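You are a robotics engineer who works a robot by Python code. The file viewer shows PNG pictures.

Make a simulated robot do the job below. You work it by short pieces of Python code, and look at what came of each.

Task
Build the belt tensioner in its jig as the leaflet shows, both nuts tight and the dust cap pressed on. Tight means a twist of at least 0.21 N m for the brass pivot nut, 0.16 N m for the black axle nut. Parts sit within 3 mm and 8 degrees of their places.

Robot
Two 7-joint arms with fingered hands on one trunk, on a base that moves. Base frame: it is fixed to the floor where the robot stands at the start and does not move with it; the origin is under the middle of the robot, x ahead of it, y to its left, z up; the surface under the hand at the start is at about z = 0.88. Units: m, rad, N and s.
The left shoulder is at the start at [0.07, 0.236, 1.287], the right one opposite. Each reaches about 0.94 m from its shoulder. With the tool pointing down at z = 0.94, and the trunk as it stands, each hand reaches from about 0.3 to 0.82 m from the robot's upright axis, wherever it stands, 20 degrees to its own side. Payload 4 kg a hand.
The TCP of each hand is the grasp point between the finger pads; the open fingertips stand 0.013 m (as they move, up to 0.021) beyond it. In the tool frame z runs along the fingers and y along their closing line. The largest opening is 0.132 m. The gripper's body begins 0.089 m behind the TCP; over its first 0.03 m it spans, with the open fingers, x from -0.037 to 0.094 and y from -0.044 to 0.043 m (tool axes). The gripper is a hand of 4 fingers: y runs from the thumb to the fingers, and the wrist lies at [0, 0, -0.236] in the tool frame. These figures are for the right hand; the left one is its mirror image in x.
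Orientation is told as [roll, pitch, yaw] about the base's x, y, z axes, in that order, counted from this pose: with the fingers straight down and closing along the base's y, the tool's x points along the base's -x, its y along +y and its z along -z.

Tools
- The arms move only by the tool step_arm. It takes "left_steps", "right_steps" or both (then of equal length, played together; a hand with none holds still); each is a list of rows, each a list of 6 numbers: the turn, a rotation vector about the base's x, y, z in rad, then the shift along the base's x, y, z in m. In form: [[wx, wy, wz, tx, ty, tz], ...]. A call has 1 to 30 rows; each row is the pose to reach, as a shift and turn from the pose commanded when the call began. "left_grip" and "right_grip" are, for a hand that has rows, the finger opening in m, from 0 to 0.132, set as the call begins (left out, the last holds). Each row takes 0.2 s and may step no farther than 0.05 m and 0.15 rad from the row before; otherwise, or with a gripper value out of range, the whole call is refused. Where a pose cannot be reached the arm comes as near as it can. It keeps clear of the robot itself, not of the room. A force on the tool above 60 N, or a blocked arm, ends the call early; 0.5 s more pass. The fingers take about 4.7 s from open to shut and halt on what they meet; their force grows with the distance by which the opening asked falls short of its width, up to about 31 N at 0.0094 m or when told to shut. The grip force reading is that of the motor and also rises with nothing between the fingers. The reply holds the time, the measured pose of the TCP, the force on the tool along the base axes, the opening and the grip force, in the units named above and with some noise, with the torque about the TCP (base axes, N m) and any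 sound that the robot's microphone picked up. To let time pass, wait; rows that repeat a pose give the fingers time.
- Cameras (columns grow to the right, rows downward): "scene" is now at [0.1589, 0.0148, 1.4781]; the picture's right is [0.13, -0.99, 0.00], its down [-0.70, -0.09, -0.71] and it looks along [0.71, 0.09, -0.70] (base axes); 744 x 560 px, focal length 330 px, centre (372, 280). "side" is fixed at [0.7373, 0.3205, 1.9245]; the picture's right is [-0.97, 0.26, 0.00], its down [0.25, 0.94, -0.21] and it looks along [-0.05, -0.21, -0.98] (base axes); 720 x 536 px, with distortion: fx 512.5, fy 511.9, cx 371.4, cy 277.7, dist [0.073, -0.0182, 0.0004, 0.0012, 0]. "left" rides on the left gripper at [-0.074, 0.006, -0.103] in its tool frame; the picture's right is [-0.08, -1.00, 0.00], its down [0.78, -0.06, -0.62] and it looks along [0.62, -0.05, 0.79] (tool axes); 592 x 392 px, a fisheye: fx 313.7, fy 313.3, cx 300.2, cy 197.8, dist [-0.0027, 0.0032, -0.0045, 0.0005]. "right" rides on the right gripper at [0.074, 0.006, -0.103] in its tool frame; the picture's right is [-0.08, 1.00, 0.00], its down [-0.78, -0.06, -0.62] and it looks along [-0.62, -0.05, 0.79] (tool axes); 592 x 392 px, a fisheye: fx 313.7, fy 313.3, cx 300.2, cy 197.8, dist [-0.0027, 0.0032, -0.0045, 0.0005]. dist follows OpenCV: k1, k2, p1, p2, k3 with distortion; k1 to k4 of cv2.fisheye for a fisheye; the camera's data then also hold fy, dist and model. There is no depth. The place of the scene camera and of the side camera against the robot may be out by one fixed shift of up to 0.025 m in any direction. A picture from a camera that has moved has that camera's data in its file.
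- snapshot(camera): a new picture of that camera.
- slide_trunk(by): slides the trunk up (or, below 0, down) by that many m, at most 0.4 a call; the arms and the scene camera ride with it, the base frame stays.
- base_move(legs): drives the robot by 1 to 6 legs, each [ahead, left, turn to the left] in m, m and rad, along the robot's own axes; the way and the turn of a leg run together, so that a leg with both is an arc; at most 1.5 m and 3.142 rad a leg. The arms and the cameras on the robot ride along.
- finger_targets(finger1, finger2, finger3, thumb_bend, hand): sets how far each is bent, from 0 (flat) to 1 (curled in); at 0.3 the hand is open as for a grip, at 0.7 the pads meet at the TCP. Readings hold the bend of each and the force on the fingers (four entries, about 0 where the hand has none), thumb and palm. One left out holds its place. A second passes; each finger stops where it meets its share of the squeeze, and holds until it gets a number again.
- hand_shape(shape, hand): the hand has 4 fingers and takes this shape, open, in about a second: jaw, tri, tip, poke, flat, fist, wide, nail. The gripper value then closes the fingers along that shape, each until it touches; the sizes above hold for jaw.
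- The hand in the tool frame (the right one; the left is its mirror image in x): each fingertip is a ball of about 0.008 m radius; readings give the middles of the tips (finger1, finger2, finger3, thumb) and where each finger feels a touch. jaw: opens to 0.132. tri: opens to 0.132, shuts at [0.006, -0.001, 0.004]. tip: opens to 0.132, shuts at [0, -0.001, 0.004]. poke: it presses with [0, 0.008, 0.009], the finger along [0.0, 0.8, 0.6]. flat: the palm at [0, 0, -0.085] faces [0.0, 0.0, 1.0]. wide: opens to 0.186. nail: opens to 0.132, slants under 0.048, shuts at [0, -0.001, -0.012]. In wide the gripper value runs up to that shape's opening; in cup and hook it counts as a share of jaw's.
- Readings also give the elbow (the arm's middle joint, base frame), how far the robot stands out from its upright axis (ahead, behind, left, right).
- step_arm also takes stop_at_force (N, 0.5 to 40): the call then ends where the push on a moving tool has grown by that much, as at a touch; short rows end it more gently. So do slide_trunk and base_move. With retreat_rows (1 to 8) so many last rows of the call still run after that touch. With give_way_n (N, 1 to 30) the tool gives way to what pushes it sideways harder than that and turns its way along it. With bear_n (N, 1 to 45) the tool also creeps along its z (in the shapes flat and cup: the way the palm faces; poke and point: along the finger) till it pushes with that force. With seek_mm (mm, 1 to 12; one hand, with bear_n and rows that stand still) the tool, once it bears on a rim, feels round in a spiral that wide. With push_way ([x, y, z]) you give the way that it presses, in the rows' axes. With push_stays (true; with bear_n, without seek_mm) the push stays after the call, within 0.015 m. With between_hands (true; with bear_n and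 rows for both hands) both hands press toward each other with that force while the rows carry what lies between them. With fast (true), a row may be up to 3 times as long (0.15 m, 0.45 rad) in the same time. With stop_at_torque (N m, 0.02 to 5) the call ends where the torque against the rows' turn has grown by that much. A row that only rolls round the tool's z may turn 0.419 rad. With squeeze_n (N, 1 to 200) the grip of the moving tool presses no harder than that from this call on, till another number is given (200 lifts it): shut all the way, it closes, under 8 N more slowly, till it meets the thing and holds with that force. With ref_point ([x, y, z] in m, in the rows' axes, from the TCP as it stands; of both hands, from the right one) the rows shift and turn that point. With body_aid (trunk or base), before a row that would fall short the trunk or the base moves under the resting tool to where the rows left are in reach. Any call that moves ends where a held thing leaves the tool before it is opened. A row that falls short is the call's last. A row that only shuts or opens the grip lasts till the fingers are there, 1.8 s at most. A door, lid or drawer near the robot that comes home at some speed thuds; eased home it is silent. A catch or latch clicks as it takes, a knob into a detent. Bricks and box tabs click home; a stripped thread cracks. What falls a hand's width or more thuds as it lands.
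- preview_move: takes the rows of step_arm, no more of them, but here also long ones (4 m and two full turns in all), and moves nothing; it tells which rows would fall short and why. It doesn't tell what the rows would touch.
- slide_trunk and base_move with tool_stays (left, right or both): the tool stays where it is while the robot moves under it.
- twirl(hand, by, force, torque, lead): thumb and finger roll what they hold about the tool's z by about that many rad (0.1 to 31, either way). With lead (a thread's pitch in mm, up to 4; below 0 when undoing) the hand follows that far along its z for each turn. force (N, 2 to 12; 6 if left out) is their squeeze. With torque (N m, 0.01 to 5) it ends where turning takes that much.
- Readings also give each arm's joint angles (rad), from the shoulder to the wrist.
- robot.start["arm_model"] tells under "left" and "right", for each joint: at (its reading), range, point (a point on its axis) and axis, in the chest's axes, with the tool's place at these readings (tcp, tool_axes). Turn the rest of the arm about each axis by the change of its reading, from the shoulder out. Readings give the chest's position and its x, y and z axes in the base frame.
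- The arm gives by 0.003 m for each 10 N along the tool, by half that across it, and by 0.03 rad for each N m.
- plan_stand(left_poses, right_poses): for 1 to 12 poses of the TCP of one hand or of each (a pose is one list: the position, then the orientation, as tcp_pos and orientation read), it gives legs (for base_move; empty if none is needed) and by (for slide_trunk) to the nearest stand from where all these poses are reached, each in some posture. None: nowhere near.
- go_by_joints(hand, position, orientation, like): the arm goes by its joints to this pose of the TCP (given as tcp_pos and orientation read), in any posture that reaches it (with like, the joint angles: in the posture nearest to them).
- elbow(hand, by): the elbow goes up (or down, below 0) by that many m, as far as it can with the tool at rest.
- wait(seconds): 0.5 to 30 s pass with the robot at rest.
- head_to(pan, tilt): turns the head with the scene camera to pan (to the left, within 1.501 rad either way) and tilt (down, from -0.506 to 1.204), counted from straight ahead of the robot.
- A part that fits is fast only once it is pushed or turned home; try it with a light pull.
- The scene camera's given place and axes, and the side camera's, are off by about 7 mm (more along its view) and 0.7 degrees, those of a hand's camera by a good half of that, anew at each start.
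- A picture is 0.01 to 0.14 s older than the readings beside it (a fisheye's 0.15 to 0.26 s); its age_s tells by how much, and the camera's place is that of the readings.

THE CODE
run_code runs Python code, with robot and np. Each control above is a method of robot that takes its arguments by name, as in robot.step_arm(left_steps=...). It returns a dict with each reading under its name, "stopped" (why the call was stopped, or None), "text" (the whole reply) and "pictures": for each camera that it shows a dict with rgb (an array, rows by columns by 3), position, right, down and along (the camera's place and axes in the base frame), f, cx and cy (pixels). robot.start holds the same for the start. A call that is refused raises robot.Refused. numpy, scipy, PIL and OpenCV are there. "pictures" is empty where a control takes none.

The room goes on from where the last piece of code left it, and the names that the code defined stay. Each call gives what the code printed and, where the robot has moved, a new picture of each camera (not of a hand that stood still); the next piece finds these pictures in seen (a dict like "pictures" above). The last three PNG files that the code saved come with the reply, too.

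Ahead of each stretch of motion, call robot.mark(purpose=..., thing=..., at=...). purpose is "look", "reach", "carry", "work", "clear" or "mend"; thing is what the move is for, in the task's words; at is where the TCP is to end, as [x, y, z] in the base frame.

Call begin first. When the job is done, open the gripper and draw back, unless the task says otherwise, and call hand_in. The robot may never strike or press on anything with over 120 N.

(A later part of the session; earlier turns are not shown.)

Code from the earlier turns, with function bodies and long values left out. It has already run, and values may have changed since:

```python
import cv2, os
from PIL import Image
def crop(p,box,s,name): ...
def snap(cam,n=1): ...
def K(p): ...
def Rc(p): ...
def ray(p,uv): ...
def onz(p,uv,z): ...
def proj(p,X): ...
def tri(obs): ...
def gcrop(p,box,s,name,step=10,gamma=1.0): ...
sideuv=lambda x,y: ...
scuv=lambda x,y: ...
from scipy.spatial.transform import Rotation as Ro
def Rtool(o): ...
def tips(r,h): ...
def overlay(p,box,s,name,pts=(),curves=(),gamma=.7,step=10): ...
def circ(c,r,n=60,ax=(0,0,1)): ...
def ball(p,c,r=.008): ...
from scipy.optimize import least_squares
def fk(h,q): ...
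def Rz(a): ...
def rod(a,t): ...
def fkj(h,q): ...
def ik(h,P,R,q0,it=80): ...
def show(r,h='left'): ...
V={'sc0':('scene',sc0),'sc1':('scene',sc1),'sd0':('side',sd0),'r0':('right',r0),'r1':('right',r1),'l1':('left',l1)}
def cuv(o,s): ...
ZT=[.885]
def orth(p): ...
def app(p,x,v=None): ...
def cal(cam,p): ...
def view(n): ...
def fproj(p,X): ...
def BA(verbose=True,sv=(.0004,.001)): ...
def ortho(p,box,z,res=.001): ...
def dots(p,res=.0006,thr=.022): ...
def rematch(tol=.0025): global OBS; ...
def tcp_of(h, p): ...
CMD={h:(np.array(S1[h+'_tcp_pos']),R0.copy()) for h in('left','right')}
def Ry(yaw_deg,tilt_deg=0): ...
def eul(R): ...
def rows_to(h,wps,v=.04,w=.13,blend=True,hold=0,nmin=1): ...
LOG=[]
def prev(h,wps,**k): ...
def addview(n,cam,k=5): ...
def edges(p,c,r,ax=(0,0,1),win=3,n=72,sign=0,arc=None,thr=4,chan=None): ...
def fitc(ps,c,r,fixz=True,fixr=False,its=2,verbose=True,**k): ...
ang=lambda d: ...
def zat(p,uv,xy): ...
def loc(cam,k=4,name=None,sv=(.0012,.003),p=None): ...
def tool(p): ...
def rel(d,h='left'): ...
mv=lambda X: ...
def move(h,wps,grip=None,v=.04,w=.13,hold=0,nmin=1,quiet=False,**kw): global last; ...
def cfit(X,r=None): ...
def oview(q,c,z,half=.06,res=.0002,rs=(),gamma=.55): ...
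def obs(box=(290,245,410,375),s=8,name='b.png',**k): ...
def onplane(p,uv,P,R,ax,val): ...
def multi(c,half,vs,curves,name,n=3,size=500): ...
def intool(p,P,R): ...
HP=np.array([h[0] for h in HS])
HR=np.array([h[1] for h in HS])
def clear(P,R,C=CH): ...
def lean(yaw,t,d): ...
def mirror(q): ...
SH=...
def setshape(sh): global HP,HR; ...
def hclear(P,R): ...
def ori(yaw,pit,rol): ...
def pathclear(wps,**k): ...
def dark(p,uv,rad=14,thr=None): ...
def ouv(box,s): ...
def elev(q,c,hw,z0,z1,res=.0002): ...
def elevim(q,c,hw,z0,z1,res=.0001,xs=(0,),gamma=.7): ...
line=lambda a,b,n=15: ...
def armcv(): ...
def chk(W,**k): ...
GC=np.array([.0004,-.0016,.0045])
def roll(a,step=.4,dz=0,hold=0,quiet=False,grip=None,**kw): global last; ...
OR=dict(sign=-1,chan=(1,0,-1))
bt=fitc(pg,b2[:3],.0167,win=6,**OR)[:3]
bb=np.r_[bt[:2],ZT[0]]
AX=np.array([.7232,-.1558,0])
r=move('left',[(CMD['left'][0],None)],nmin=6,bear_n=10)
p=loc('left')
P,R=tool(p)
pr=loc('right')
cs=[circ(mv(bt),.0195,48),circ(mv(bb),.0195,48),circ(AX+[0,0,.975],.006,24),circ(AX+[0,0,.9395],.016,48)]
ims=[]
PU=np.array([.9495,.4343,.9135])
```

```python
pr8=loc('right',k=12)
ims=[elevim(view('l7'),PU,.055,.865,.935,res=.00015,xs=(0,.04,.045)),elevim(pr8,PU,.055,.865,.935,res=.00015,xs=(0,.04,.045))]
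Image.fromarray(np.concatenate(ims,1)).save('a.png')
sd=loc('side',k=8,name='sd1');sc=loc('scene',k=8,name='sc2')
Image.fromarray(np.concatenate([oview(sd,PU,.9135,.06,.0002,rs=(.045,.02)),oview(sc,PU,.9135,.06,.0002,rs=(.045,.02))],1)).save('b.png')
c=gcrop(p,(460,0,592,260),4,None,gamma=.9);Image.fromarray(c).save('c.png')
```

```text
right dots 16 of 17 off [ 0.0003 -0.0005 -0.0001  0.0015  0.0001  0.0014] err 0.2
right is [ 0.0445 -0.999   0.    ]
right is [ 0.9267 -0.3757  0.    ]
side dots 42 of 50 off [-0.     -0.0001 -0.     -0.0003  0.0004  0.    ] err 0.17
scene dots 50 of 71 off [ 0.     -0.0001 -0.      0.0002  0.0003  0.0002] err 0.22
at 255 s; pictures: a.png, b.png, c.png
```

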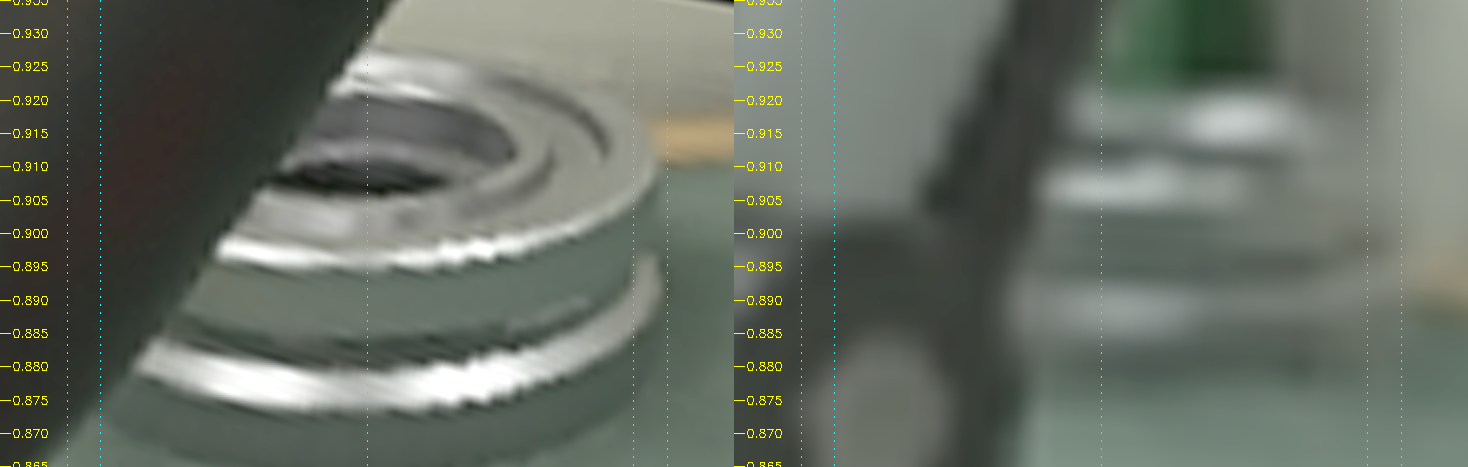

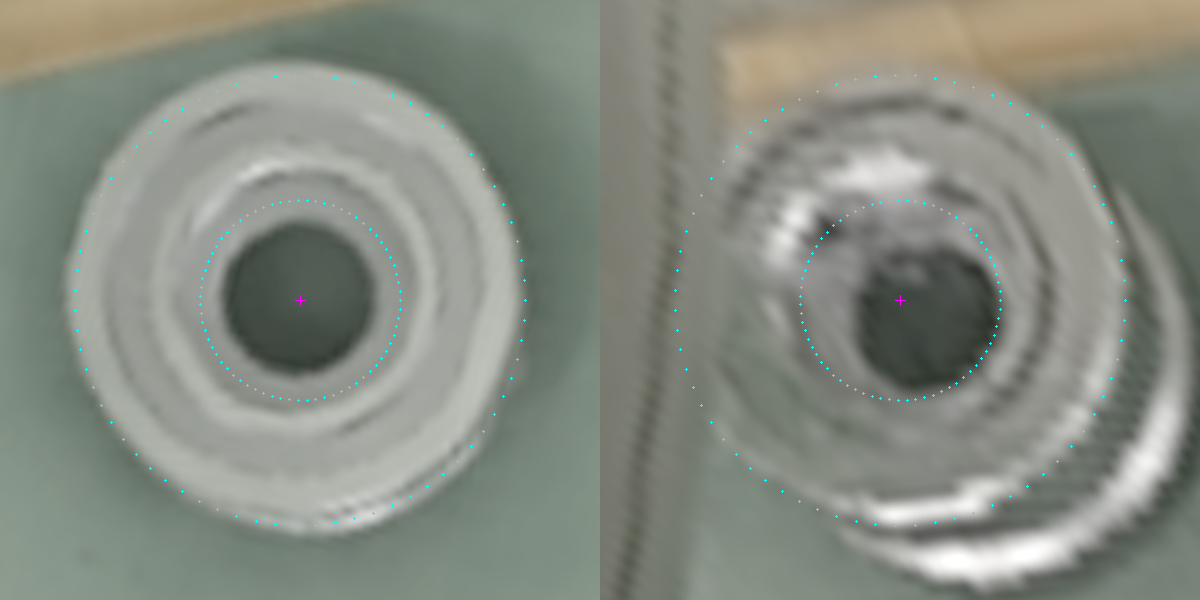

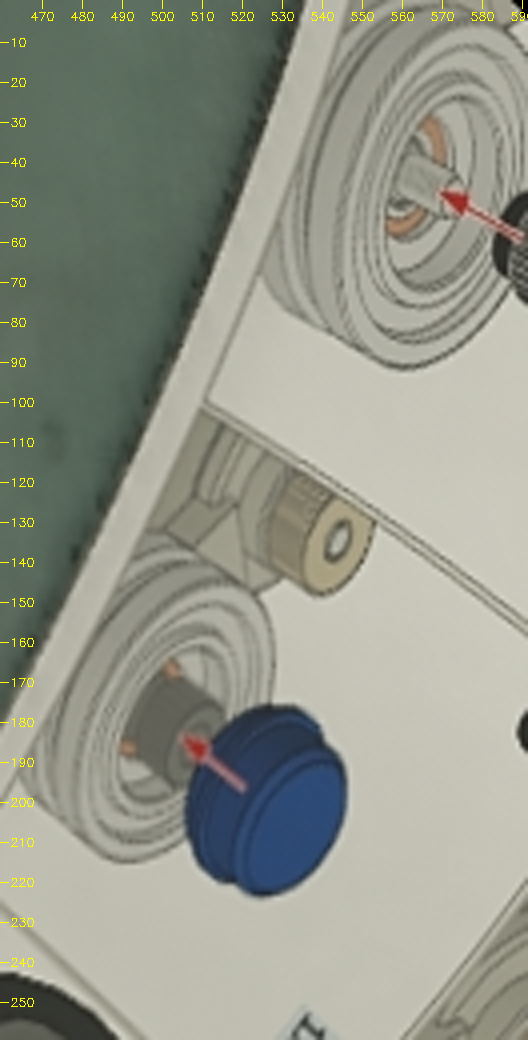

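```python
B=(.85,1.10,.35,.62)
o1=(255*(ortho(sd,B,ZT[0],.0004)/255)**.7).astype(np.uint8);o2=(255*(ortho(sc,B,ZT[0],.0004)/255)**.7).astype(np.uint8)
ims=[]
for o in (o1,o2):
    o=np.ascontiguousarray(o)
    for x in np.arange(.86,1.10,.02):
        for y in np.arange(.36,.62,.02):
            cv2.circle(o,(int((B[3]-y)/.0004),int((B[1]-x)/.0004)),1,(255,255,0),-1)
        cv2.putText(o,f'{x:.2f}',(0,int((B[1]-x)/.0004)+4),0,.4,(255,255,0),1)
    for y in np.arange(.36,.62,.02): cv2.putText(o,f'{y:.2f}',(int((B[3]-y)/.0004)-14,12),0,.4,(255,255,0),1)
    ims.append(o)
Image.fromarray(np.concatenate(ims,1)).save('a.png')
print(SH['jaw'])
print(fitc([sd,sc],[.9497,.4343,.905],.015,fixz=False,win=.004))
```

```text
[((0, 0.05, -0.053), 0.012), ((0, 0.04, -0.017), 0.01), ((0, -0.056, -0.052), 0.013), ((0, -0.04, -0.018), 0.01), ((-0.08, 0.006, -0.112), 0.021), ((-0.06, 0.003, -0.14), 0.012), ((0.0457, 0, -0.1264), 0.021), ((0, -0.03, -0.12), 0.025), ((0, -0.045, -0.08), 0.012), ((-0.015, -0.01, -0.115), 0.025), ((-0.015, 0.02, -0.115), 0.025), ((0.015, -0.01, -0.115), 0.025), ((0.015, 0.02, -0.115), 0.025), ((0, 0, -0.18), 0.038), ((0, 0, -0.236), 0.048), ((-0.025, 0.051, -0.053), 0.012), ((0.025, 0.051, -0.053), 0.012), ((-0.023, 0.04, -0.017), 0.01), ((0.023, 0.04, -0.017), 0.01)]
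Traceback (most recent call last):
  File "code86", line 14, in <module>
    print(fitc([sd,sc],[.9497,.4343,.905],.015,fixz=False,win=.004))
          ~~~~^^^^^^^^^^^^^^^^^^^^^^^^^^^^^^^^^^^^^^^^^^^^^^^^^^^^^
  File "code16", line 31, in fitc
    s=least_squares(res,x[fr],loss='cauchy',f_scale=.4,x_scale=.001);x[fr]=s.x
  File "code16", line 30, in res
    return np.concatenate(o)
           ~~~~~~~~~~~~~~^^^
ValueError: need at least one array to concatenate
at 255 s; pictures: a.png
```

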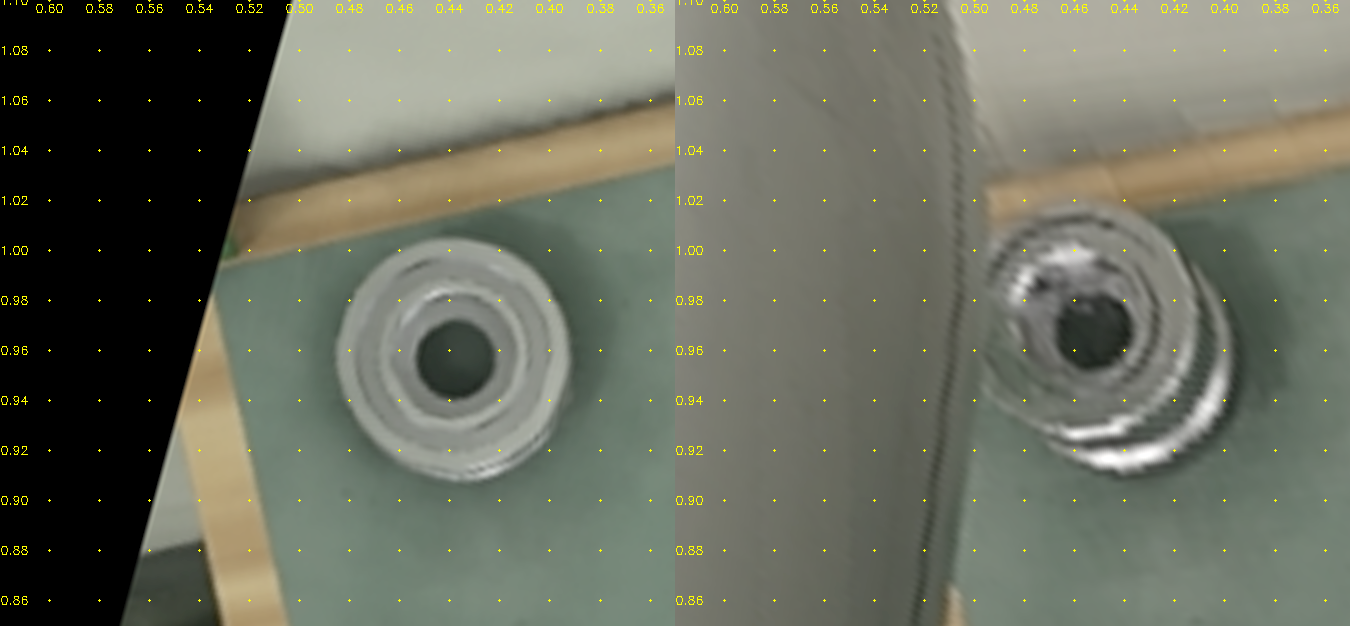

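```python
SH['wjaw']=[h for h in SH['jaw'] if h[0][2]<-.1]+[((x,.074,.005),.009) for x in (-.023,0,.023)]+[((x,.073,-.025),.011) for x in (-.023,0,.023)]+[((x,.068,-.06),.012) for x in (-.025,0,.025)]+[((0,-.076,.004),.009),((0,-.075,-.025),.011),((0,-.07,-.06),.013),((0,-.052,-.085),.013)]
setshape('wjaw')
POST=np.array([.997,.527])
def chk2(W,**k):
    chk(W,**k);rows,_=rows_to('left',W,**k);P0,Q0=CMD['left']
    print('post',min((np.linalg.norm((P0+r_[3:]+HP@(Ro.from_rotvec(r_[:3]).as_matrix()@Q0).T)[:,:2]-POST,axis=1)-HR).min() for r_ in rows).round(3))
c0=CMD['left'][0].copy()
PU=np.array([.950,.4347,.9125])
W=[(c0+[0,0,.045],None),([.70,-.03,1.02],Ry(130)),([.73,.15,1.01],Ry(160)),([.87,.35,.985],Ry(192)),([.947,.433,.95],Ry(200))]
chk2(W);prev('left',W)
```

```text
19 leaflet 0.082 panel 0.031
post 0.058
19 every row is in reach
left fingertips at the last pose, as now bent (base frame): [[0.953, 0.352, 0.942], [0.956, 0.41, 0.942], [0.997, 0.363, 0.944], [0.939, 0.458, 0.944]]
at 255 s; pictures: scene, side
```

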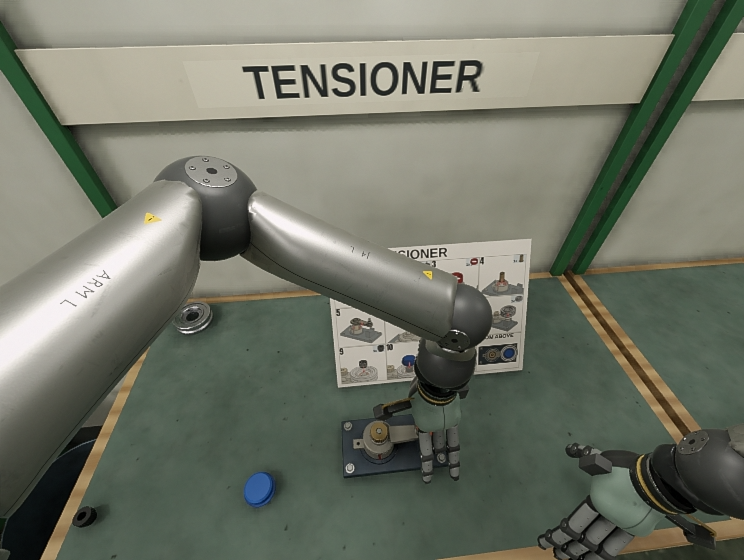

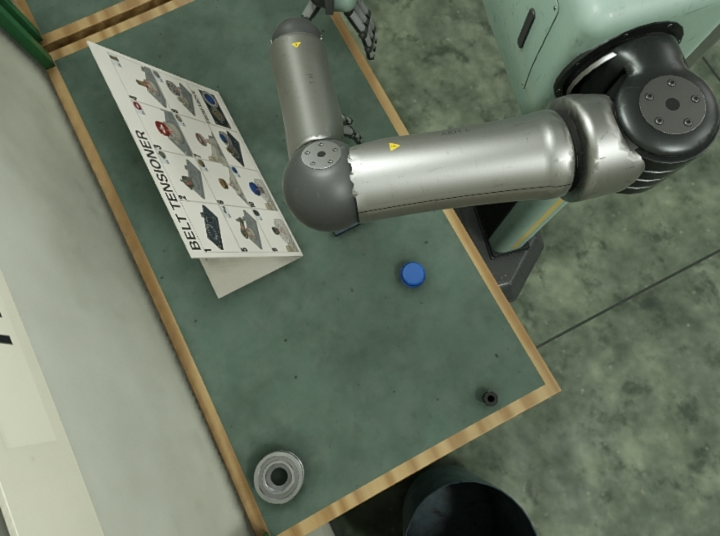

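```python
robot.mark(purpose='clear',thing='bearing',at=[.722,-.153,1.0])
r=robot.hand_shape(shape='jaw',hand='left');show(r);last=r
p=loc('left');P,R=tool(p);pr=loc('right')
x=fitc(p,[.7232,-.1559,.9595],.0167,fixz=False,fixr=True,**OR)
obs((275,265,395,365),8,'b.png')
```

```text
t 255.5 stopped: None
   tcp_pos [0.7224, -0.1521, 0.9525]
   orientation [-0.024, -0.001, 1.909]
   contact_force [0.9, 0.0, -0.4]
   wrist_torque [0.01, 0.03, 0.0]
   finger_gap 0.1313
   gripper_force 0.1
   finger forces [0.0, 0.1, 0.1, 0.1, 0.0, 0.1]
   fingertips [[-0.0231, 0.0744, 0.0054], [-0.0003, 0.0701, 0.007], [0.0233, 0.0764, 0.0057], [0.0004, -0.0716, 0.0044]]
   joint angles [1.595, -0.01, -1.984, 1.719, -1.166, -0.058, 0.485]
left dots 15 of 15 off [-0.0014 -0.0012  0.0004 -0.0005 -0.001   0.0005] err 0.27
right dots 16 of 16 off [ 0.0006 -0.0006 -0.0003  0.0016 -0.0007  0.0011] err 0.24
circle [ 0.7235 -0.1552  0.9598  0.0167] n 63 med px 0.15
at 256 s; pictures: scene, left, side, b.png
```

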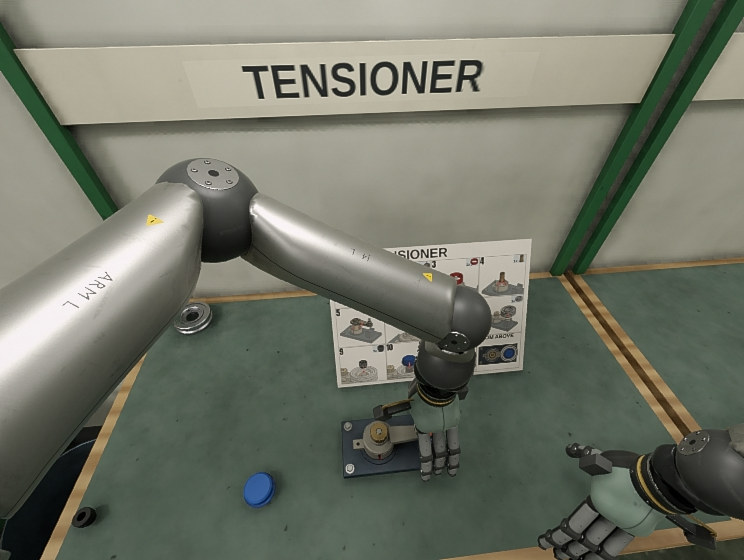

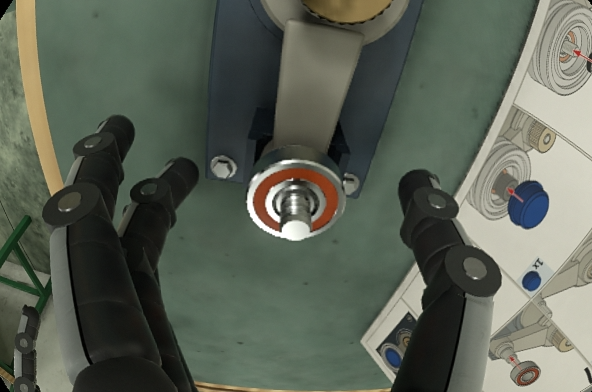

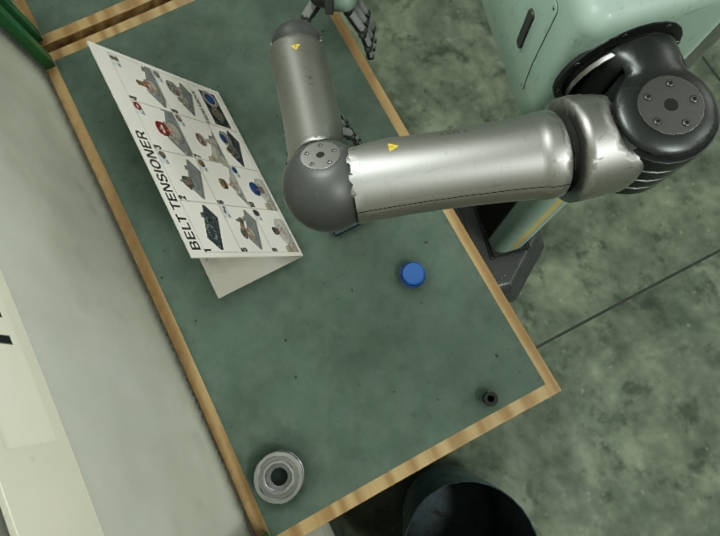

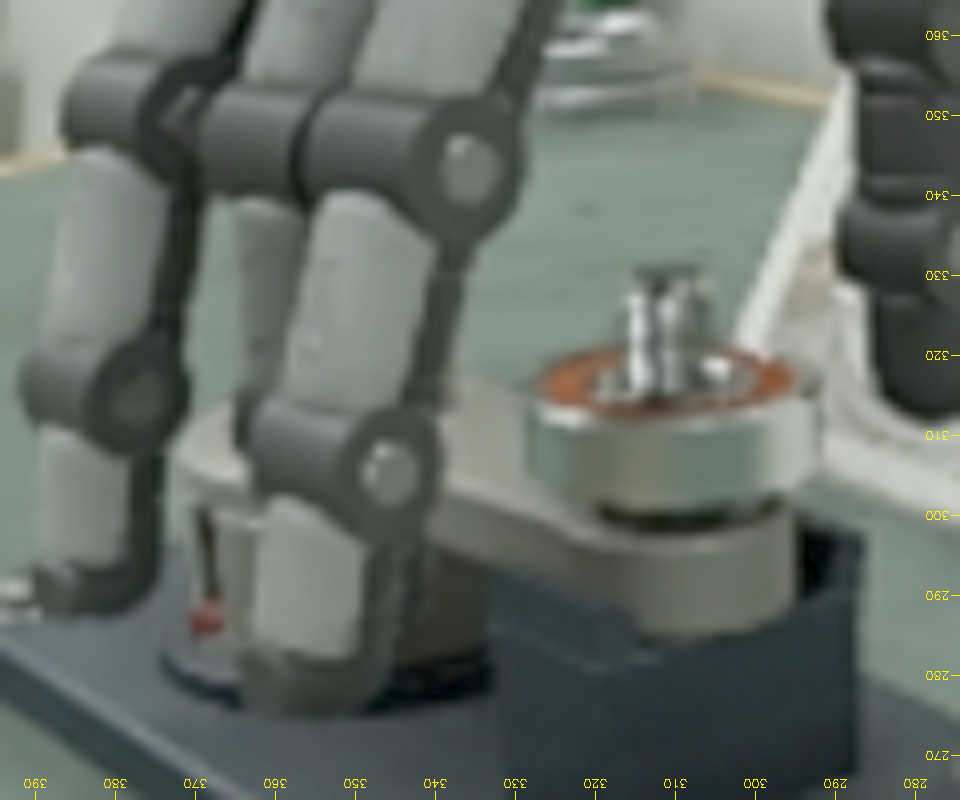

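```python
CMD['left']=(np.array([.7233,-.1521,.9525]),Rtool([-.017,-.001,1.909]))
BR=np.array([.7233,-.1557,.9595])
robot.mark(purpose='reach',thing='pulley',at=[.949,.435,.908])
W=[([.7233,-.1521,1.0],None),([.70,-.03,1.02],Ry(130)),([.73,.15,1.01],Ry(160)),([.87,.35,.985],Ry(192)),([.947,.433,.95],Ry(200))]
chk2(W)
r=move('left',W,grip=.118,v=.035,hold=2)
p=loc('left',name='l13');P,R=tool(p);print(P,eul(R))
overlay(p,(170,30,430,260),4,'a.png',curves=[circ(PU,.045,72),circ(PU-[0,0,.008],.015,36),circ(PU,.023,36)])
```

```text
20 leaflet 0.078 panel 0.031
post 0.058
t 261.6 stopped: None
   tcp_pos [0.9464, 0.4326, 0.9493]
   orientation [-0.007, -0.003, -2.792]
   contact_force [-1.3, -0.7, -0.4]
   wrist_torque [0.04, -0.01, -0.01]
   finger_gap 0.1178
   gripper_force 0.0
   finger forces [0.0, 0.0, 0.0, 0.0, 0.1, 0.0]
   fingertips [[-0.0228, 0.0667, 0.0054], [-0.0009, 0.0673, 0.0053], [0.0232, 0.0669, 0.0045], [-0.0004, -0.0677, 0.0032]]
   joint angles [1.485, 0.555, -2.337, 0.457, -1.065, 0.66, 0.456]
  * left_mean force [0.15, 0.24, -0.07]
  * left joints allow a turn about the tool's z of [3.665, -2.618]
   cmd [0.947 0.433 0.95 ] [ 0.      0.     -2.7925]
left dots 3 of 4 off [ 0.001  -0.0014  0.0009  0.002   0.0019 -0.0001] err 0.48
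[0.9477 0.4318 0.9517] [-0.0042 -0.002  -2.7929]
at 262 s; pictures: scene, left, side, a.png
```

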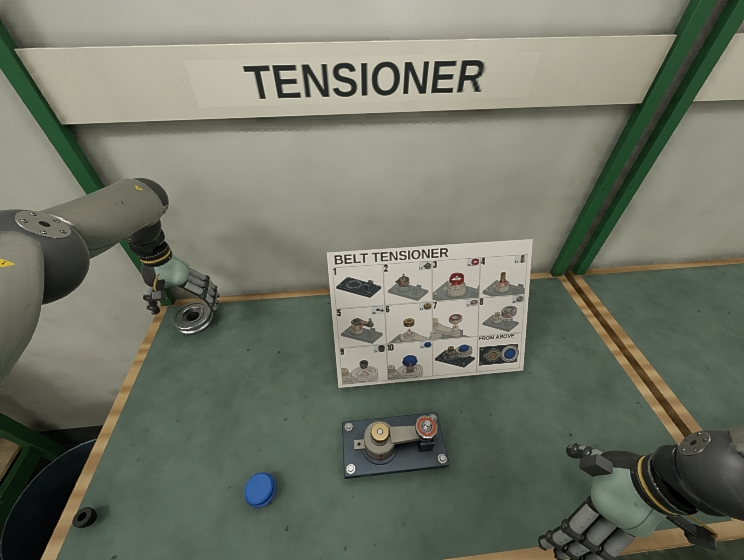

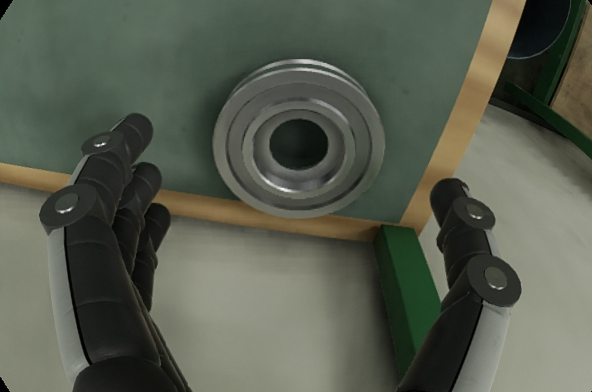

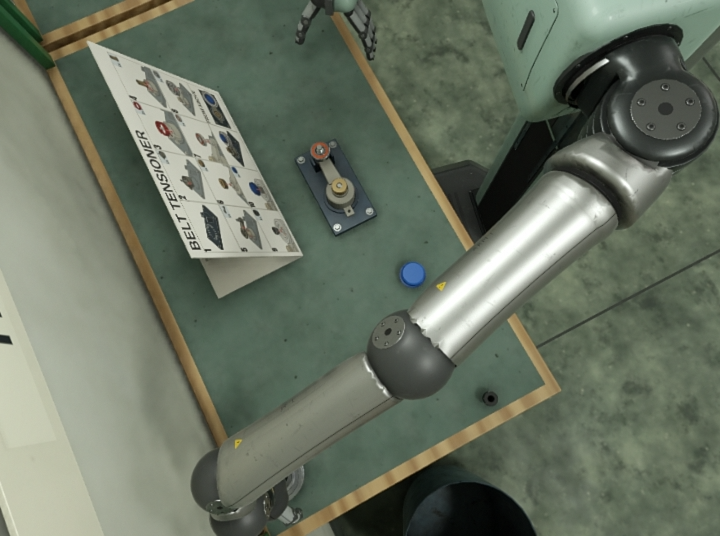

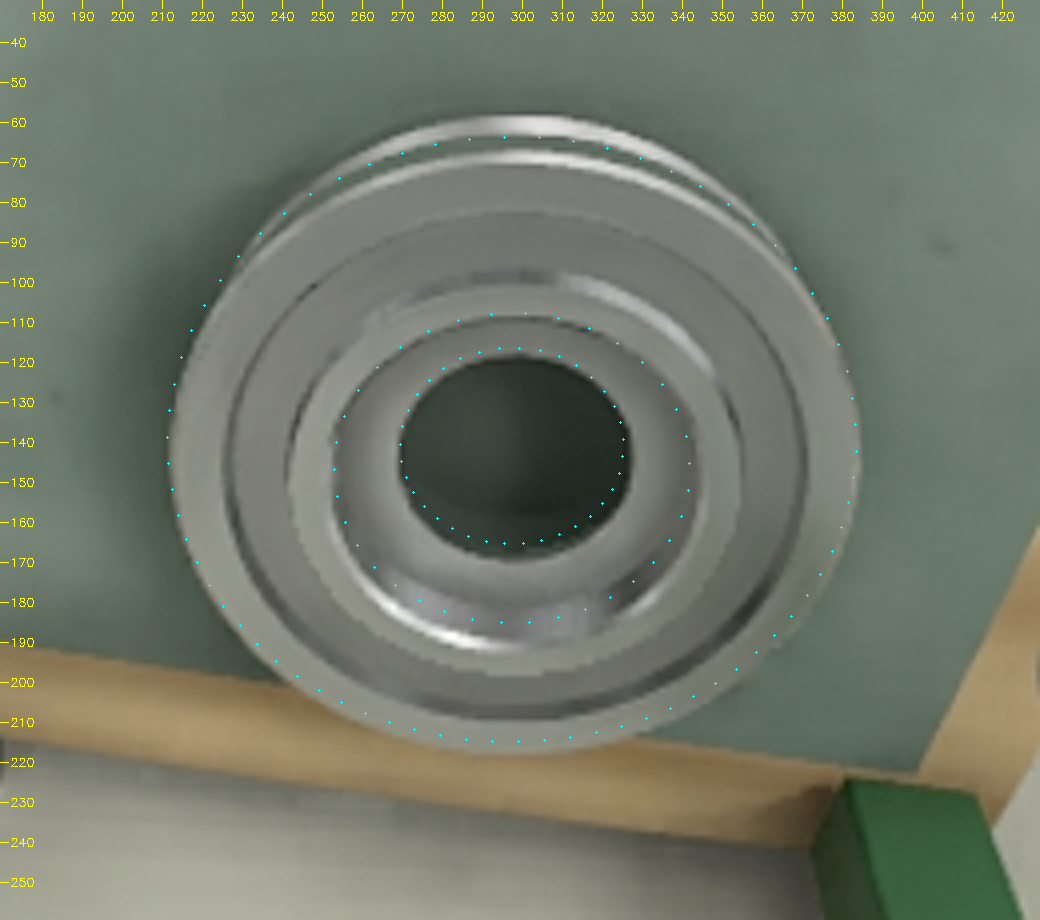

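```python
p0=cal('left',p['raw']);print(tool(p0)[0],eul(tool(p0)[1]))
for q in (p,p0):
    h=fitc([q,sd,sc],[.951,.435,.905],.0153,fixz=False,sign=1,win=3)
    fitc([sd,sc],[.951,.435,.905],.0153,fixz=False,sign=1,win=3)
    pts=[(212,145),(384.7,140),(298,218),(298,66.7),(240,201),(355,201.5)]
    for z in (.911,.9125,.914):
        X=np.array([onz(q,u,z) for u in pts]).reshape(-1,3)
        s=least_squares(lambda v:np.linalg.norm(X[:,:2]-v[:2],axis=1)-v[2],[.95,.43,.045]);print(z,s.x,s.fun.round(4))
Image.fromarray(elevim(p0,h[:3],.055,.82,.92,res=.00015,xs=(0,.04,.045))).save('a.png')
```

```text
[0.9465 0.4335 0.9507] [-0.0067 -0.0031 -2.7929]
circle [0.9514 0.4358 0.9052 0.0158] n 209 med px 0.18
circle [0.9517 0.4355 0.9054 0.0155] n 136 med px 0.08
0.911 [0.9529 0.4365 0.0463] [-0.0004 -0.0002 -0.0008  0.0002  0.0007  0.0005]
0.9125 [0.9521 0.4361 0.0458] [-0.0004 -0.0002 -0.0008  0.0002  0.0007  0.0005]
0.914 [0.9513 0.4358 0.0454] [-0.0004 -0.0002 -0.0008  0.0002  0.0007  0.0005]
circle [0.9517 0.4356 0.9051 0.0155] n 167 med px 0.12
circle [0.9517 0.4355 0.9054 0.0155] n 136 med px 0.08
0.911 [0.951 0.438 0.046] [-0.0004 -0.0002 -0.0008  0.0001  0.0007  0.0006]
0.9125 [0.9503 0.4376 0.0455] [-0.0004 -0.0002 -0.0008  0.0001  0.0007  0.0006]
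0.914 [0.9495 0.4373 0.045 ] [-0.0004 -0.0002 -0.0008  0.0001  0.0007  0.0005]
right is [ 0.3882 -0.9216  0.    ]
at 262 s; pictures: a.png
```

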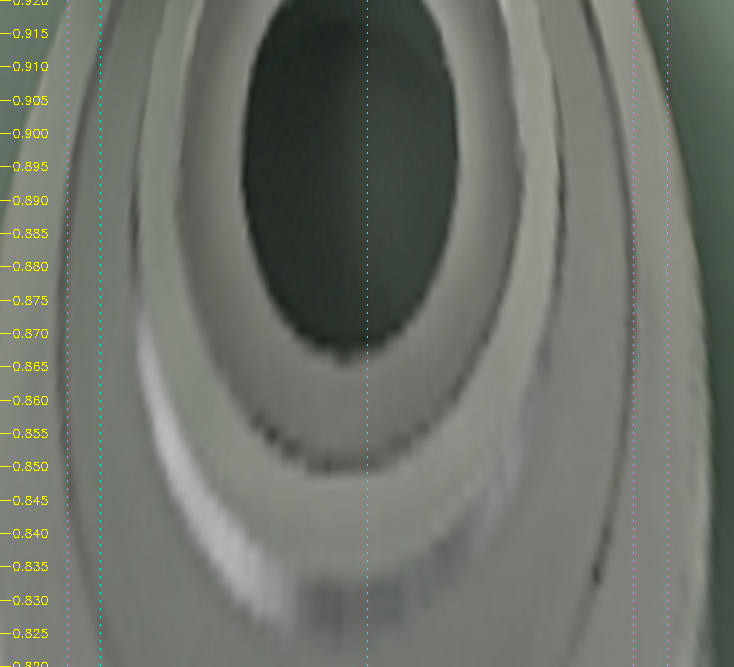

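```python
PU=np.array([.9515,.4358,.9135])
for u in [(298,58),(298,63.5),(298,66.7),(298,70.5)]:
    print(u,[(z,np.linalg.norm(np.ravel(onz(p,u,z))[:2]-PU[:2]).round(4)) for z in (.888,.892,.896,.908,.912,.9135)])
seen_=set()
for r_ in LOG:
    if r_.get('left_gripper_force',0)>20:
        k=(r_.get('left_shape'),round(r_['left_finger_gap'],2))
        if k not in seen_: seen_.add(k);print(k,r_['left_fingertips'],r_['left_finger forces'])
Image.fromarray(elevim(view('l7'),PU,.055,.865,.935,res=.0001,xs=(0,.04,.045))).save('a.png')
overlay(view('l7'),(345,310,445,390),10,'b.png',curves=[circ(PU,.045,72),circ(PU*[1,1,0]+[0,0,.893],.045,72)])
```

```text
(298, 58) [(0.888, np.float64(0.044)), (0.892, np.float64(0.0449)), (0.896, np.float64(0.0458)), (0.908, np.float64(0.0485)), (0.912, np.float64(0.0494)), (0.9135, np.float64(0.0497))]
(298, 63.5) [(0.888, np.float64(0.041)), (0.892, np.float64(0.0419)), (0.896, np.float64(0.0429)), (0.908, np.float64(0.0458)), (0.912, np.float64(0.0468)), (0.9135, np.float64(0.0471))]
(298, 66.7) [(0.888, np.float64(0.0392)), (0.892, np.float64(0.0402)), (0.896, np.float64(0.0412)), (0.908, np.float64(0.0442)), (0.912, np.float64(0.0452)), (0.9135, np.float64(0.0456))]
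(298, 70.5) [(0.888, np.float64(0.037)), (0.892, np.float64(0.0381)), (0.896, np.float64(0.0391)), (0.908, np.float64(0.0423)), (0.912, np.float64(0.0434)), (0.9135, np.float64(0.0438))]
('jaw', 0.05) [[-0.0233, 0.0245, 0.0041], [-0.0003, 0.0343, 0.0054], [0.0222, 0.0244, 0.0045], [-0.0001, -0.0351, 0.0024]] [9.6, 10.0, 11.1, 0.0, 30.0, 0.0]
('jaw', 0.04) [[-0.0231, 0.0185, 0.0048], [-0.0008, 0.029, 0.0042], [0.0231, 0.0159, 0.0047], [0.0003, -0.0295, 0.0027]] [10.5, 9.0, 10.5, 0.1, 26.5, 0.0]
('tip', 0.02) [[-0.0235, 0.0777, 0.0041], [0.0001, 0.0144, 0.0047], [0.0233, 0.0761, 0.0041], [-0.0001, -0.0157, 0.0031]] [0.0, 20.3, 0.0, 0.0, 20.5, 0.1]
('tip', 0.03) [[-0.0229, 0.0798, 0.0032], [0.0001, 0.0198, 0.0043], [0.022, 0.0808, 0.0025], [-0.0001, -0.0215, 0.0018]] [0.0, 28.3, 0.0, 0.0, 28.3, 0.0]
('tip', 0.04) [[-0.0232, 0.0786, 0.0031], [-0.0003, 0.022, 0.003], [0.0229, 0.0795, 0.0042], [0.0003, -0.0241, 0.0019]] [0.1, 34.9, 0.0, 0.0, 28.2, 0.0]
right is [ 0.0485 -0.9988  0.    ]
at 262 s; pictures: a.png, b.png
```

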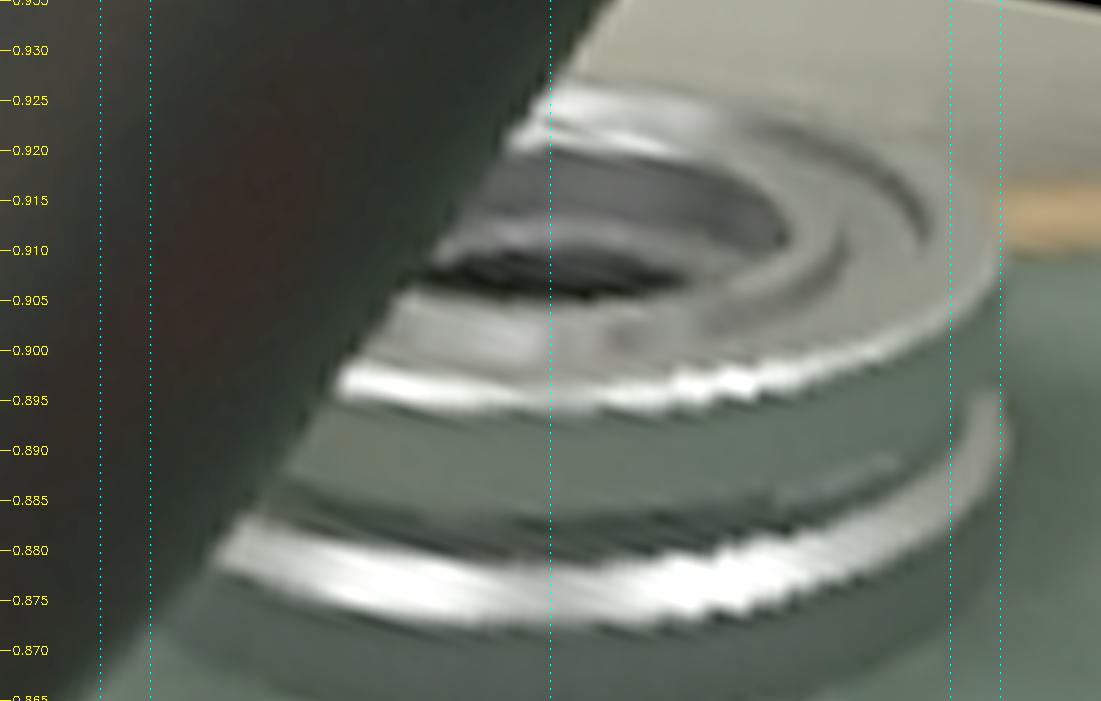

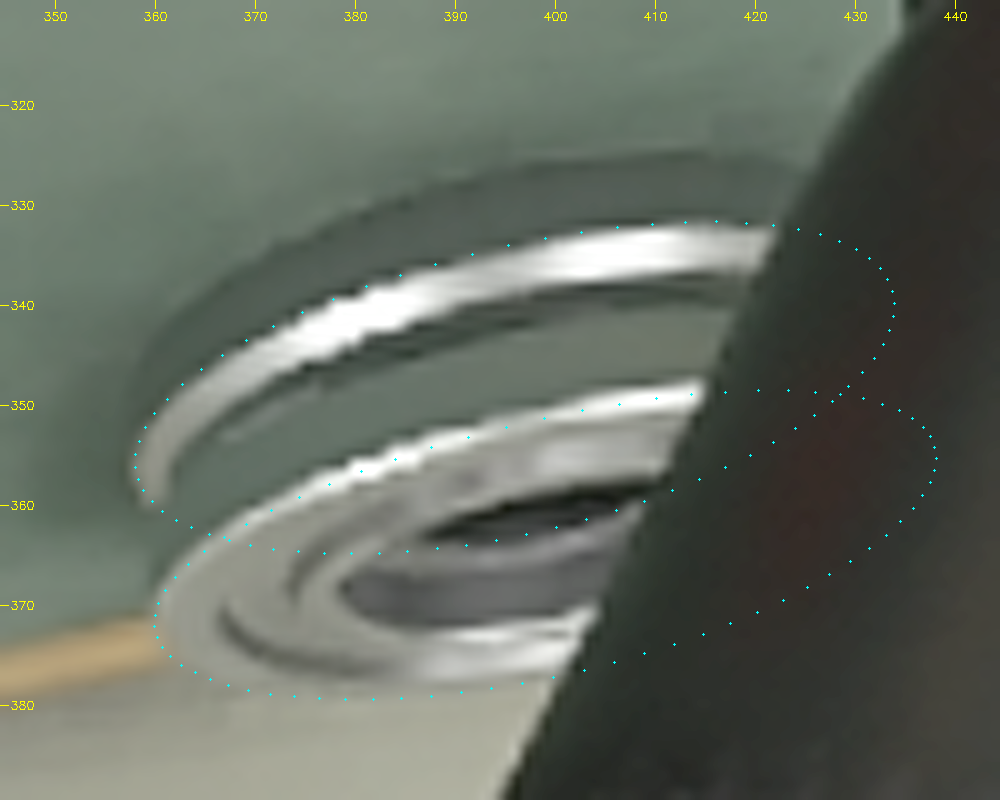

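```python
off=P-CMD['left'][0];off[2]=.001
Q=ori(200,0,-1.1)
G=np.array([.9515,.4358,.8985])-Q@GC-off;print(G)
W=[(G+[0,0,.02],Q),(G,Q)];print([hclear(*w) for w in W])
r=move('left',W,grip=.11,v=.012,hold=2)
p=loc('left',name='l14');P,R=tool(p);print(P,eul(R),P+R@GC)
h=fitc([p],[.9515,.4358,.9052],.0157,fixz=False,fixr=True,sign=1,win=6)
overlay(p,(140,60,460,330),3.5,'a.png',curves=[circ(PU,.045,72),circ(PU-[0,0,.0083],.0157,36),circ(PU,.0235,36)])
```

```text
[0.951  0.4354 0.902 ]
[(np.float64(0.2804454671259693), np.int64(10), np.float64(0.02694403934851643), np.int64(2)), (np.float64(0.2800614892558948), np.int64(10), np.float64(0.02694403934851643), np.int64(2))]
t 263.4 stopped: None
   tcp_pos [0.949, 0.4348, 0.9035]
   orientation [0.012, -0.003, -2.794]
   contact_force [0.3, -0.3, -0.5]
   wrist_torque [0.0, 0.02, -0.01]
   finger_gap 0.1089
   gripper_force 0.1
   finger forces [0.0, 0.1, 0.0, 0.1, 0.0, 0.0]
   fingertips [[-0.0228, 0.0622, 0.0057], [0.0002, 0.0625, 0.0051], [0.0227, 0.0631, 0.0048], [0.0001, -0.0651, 0.0031]]
   joint angles [1.339, 0.468, -2.55, 0.281, -0.796, 0.899, 0.66]
  * left_mean force [-0.08, -0.24, 0.37]
  * left joints allow a turn about the tool's z of [3.665, -2.269]
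   cmd [0.951  0.4354 0.902 ] [ 0.0192  0.     -2.7925]
left dots 3 of 4 off [ 0.002  -0.0016 -0.0002  0.0022  0.0017 -0.0017] err 0.48
[0.9507 0.4338 0.903 ] [ 0.0152 -0.0048 -2.7929] [0.9506 0.4354 0.8985]
circle [0.9504 0.4357 0.9063 0.0157] n 72 med px 0.12
at 263 s; pictures: scene, left, side, a.png
```

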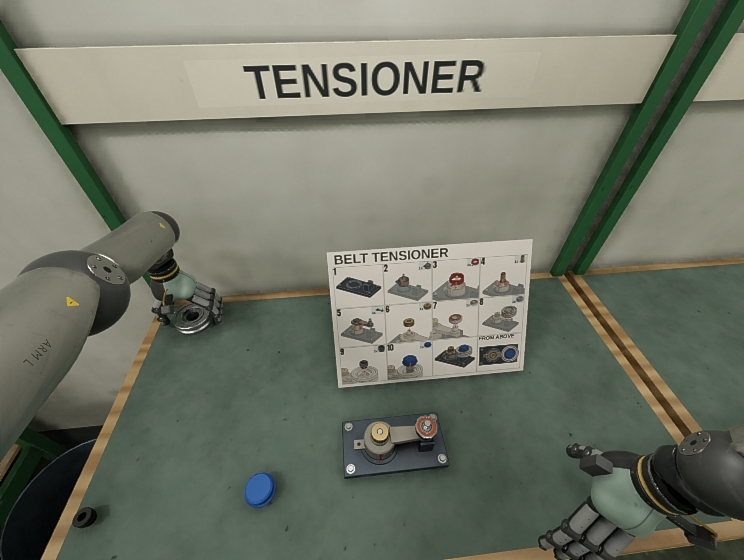

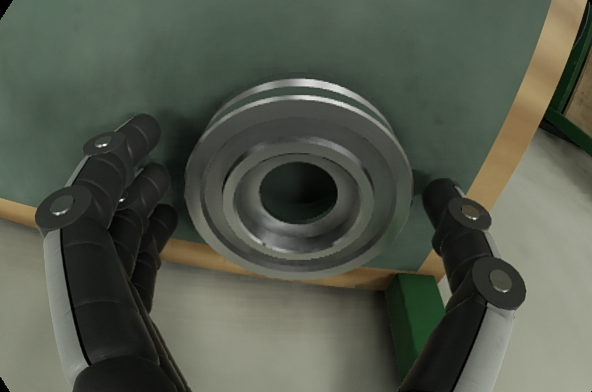

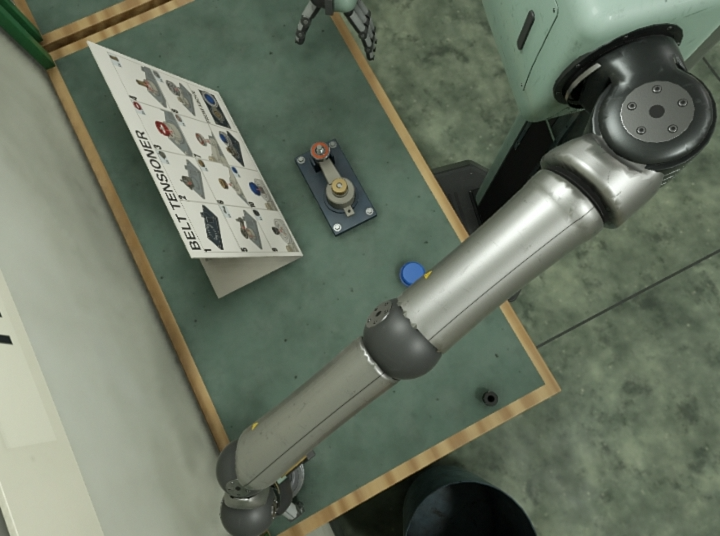

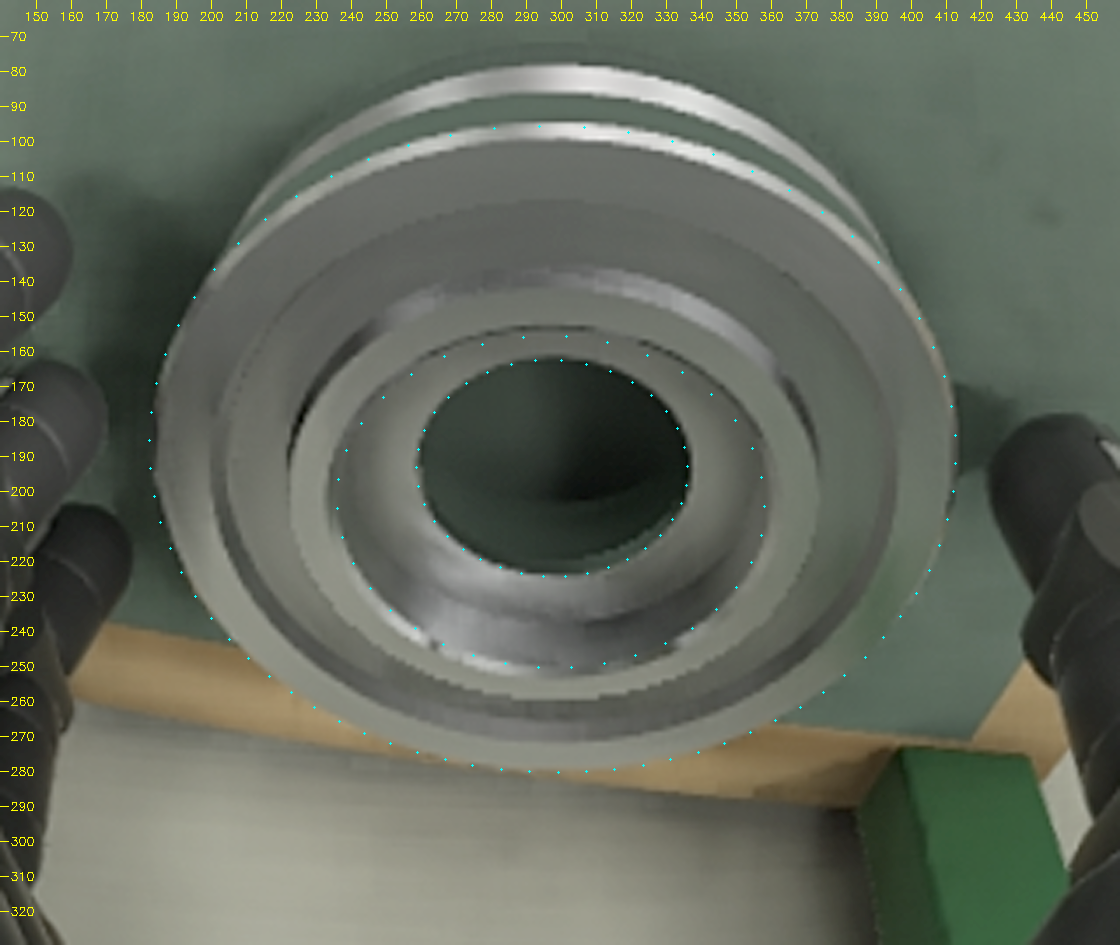

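```python
r=move('left',[(CMD['left'][0],None)],grip=0.0,nmin=1,hold=1)
pg=loc('left',name='l15');Pg,Rg=tool(pg);print(Pg,eul(Rg))
hg=fitc([pg],[.9515,.4358,.9052],.0157,sign=1,win=6)
overlay(pg,(140,60,460,330),3.5,'a.png',curves=[circ(hg[:3]+[0,0,.0083],.045,72),circ(hg[:3],.0157,36)])
```

```text
t 265.4 stopped: None
   tcp_pos [0.949, 0.4353, 0.904]
   orientation [0.012, -0.003, -2.792]
   contact_force [0.5, 0.9, -0.2]
   wrist_torque [-0.02, 0.04, -0.02]
   finger_gap 0.0768
   gripper_force 30.9
   finger forces [10.5, 11.3, 10.6, 0.0, 32.4, 0.1]
   fingertips [[-0.0228, 0.0433, 0.0045], [-0.0002, 0.0504, 0.0048], [0.0227, 0.044, 0.0054], [-0.0001, -0.052, 0.0033]]
   joint angles [1.34, 0.468, -2.55, 0.281, -0.798, 0.897, 0.66]
  * left_mean force [0.31, -0.34, 0.04]
  * left_touch [[-0.0213, 0.0391, 0.0066], [0.0004, 0.0437, 0.0055], [0.0208, 0.0397, 0.005], [0.0006, -0.0456, 0.004]]
  * left joints allow a turn about the tool's z of [3.665, -2.269]
   cmd [0.951  0.4354 0.902 ] [ 0.0192  0.     -2.7925]
left dots 3 of 4 off [ 0.0026 -0.0019 -0.0007  0.0021  0.0019  0.0001] err 0.22
[0.9513 0.4338 0.9031] [ 0.0142 -0.0038 -2.7935]
circle [0.951  0.4363 0.9052 0.0158] n 72 med px 0.13
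at 265 s; pictures: scene, left, side, a.png
```

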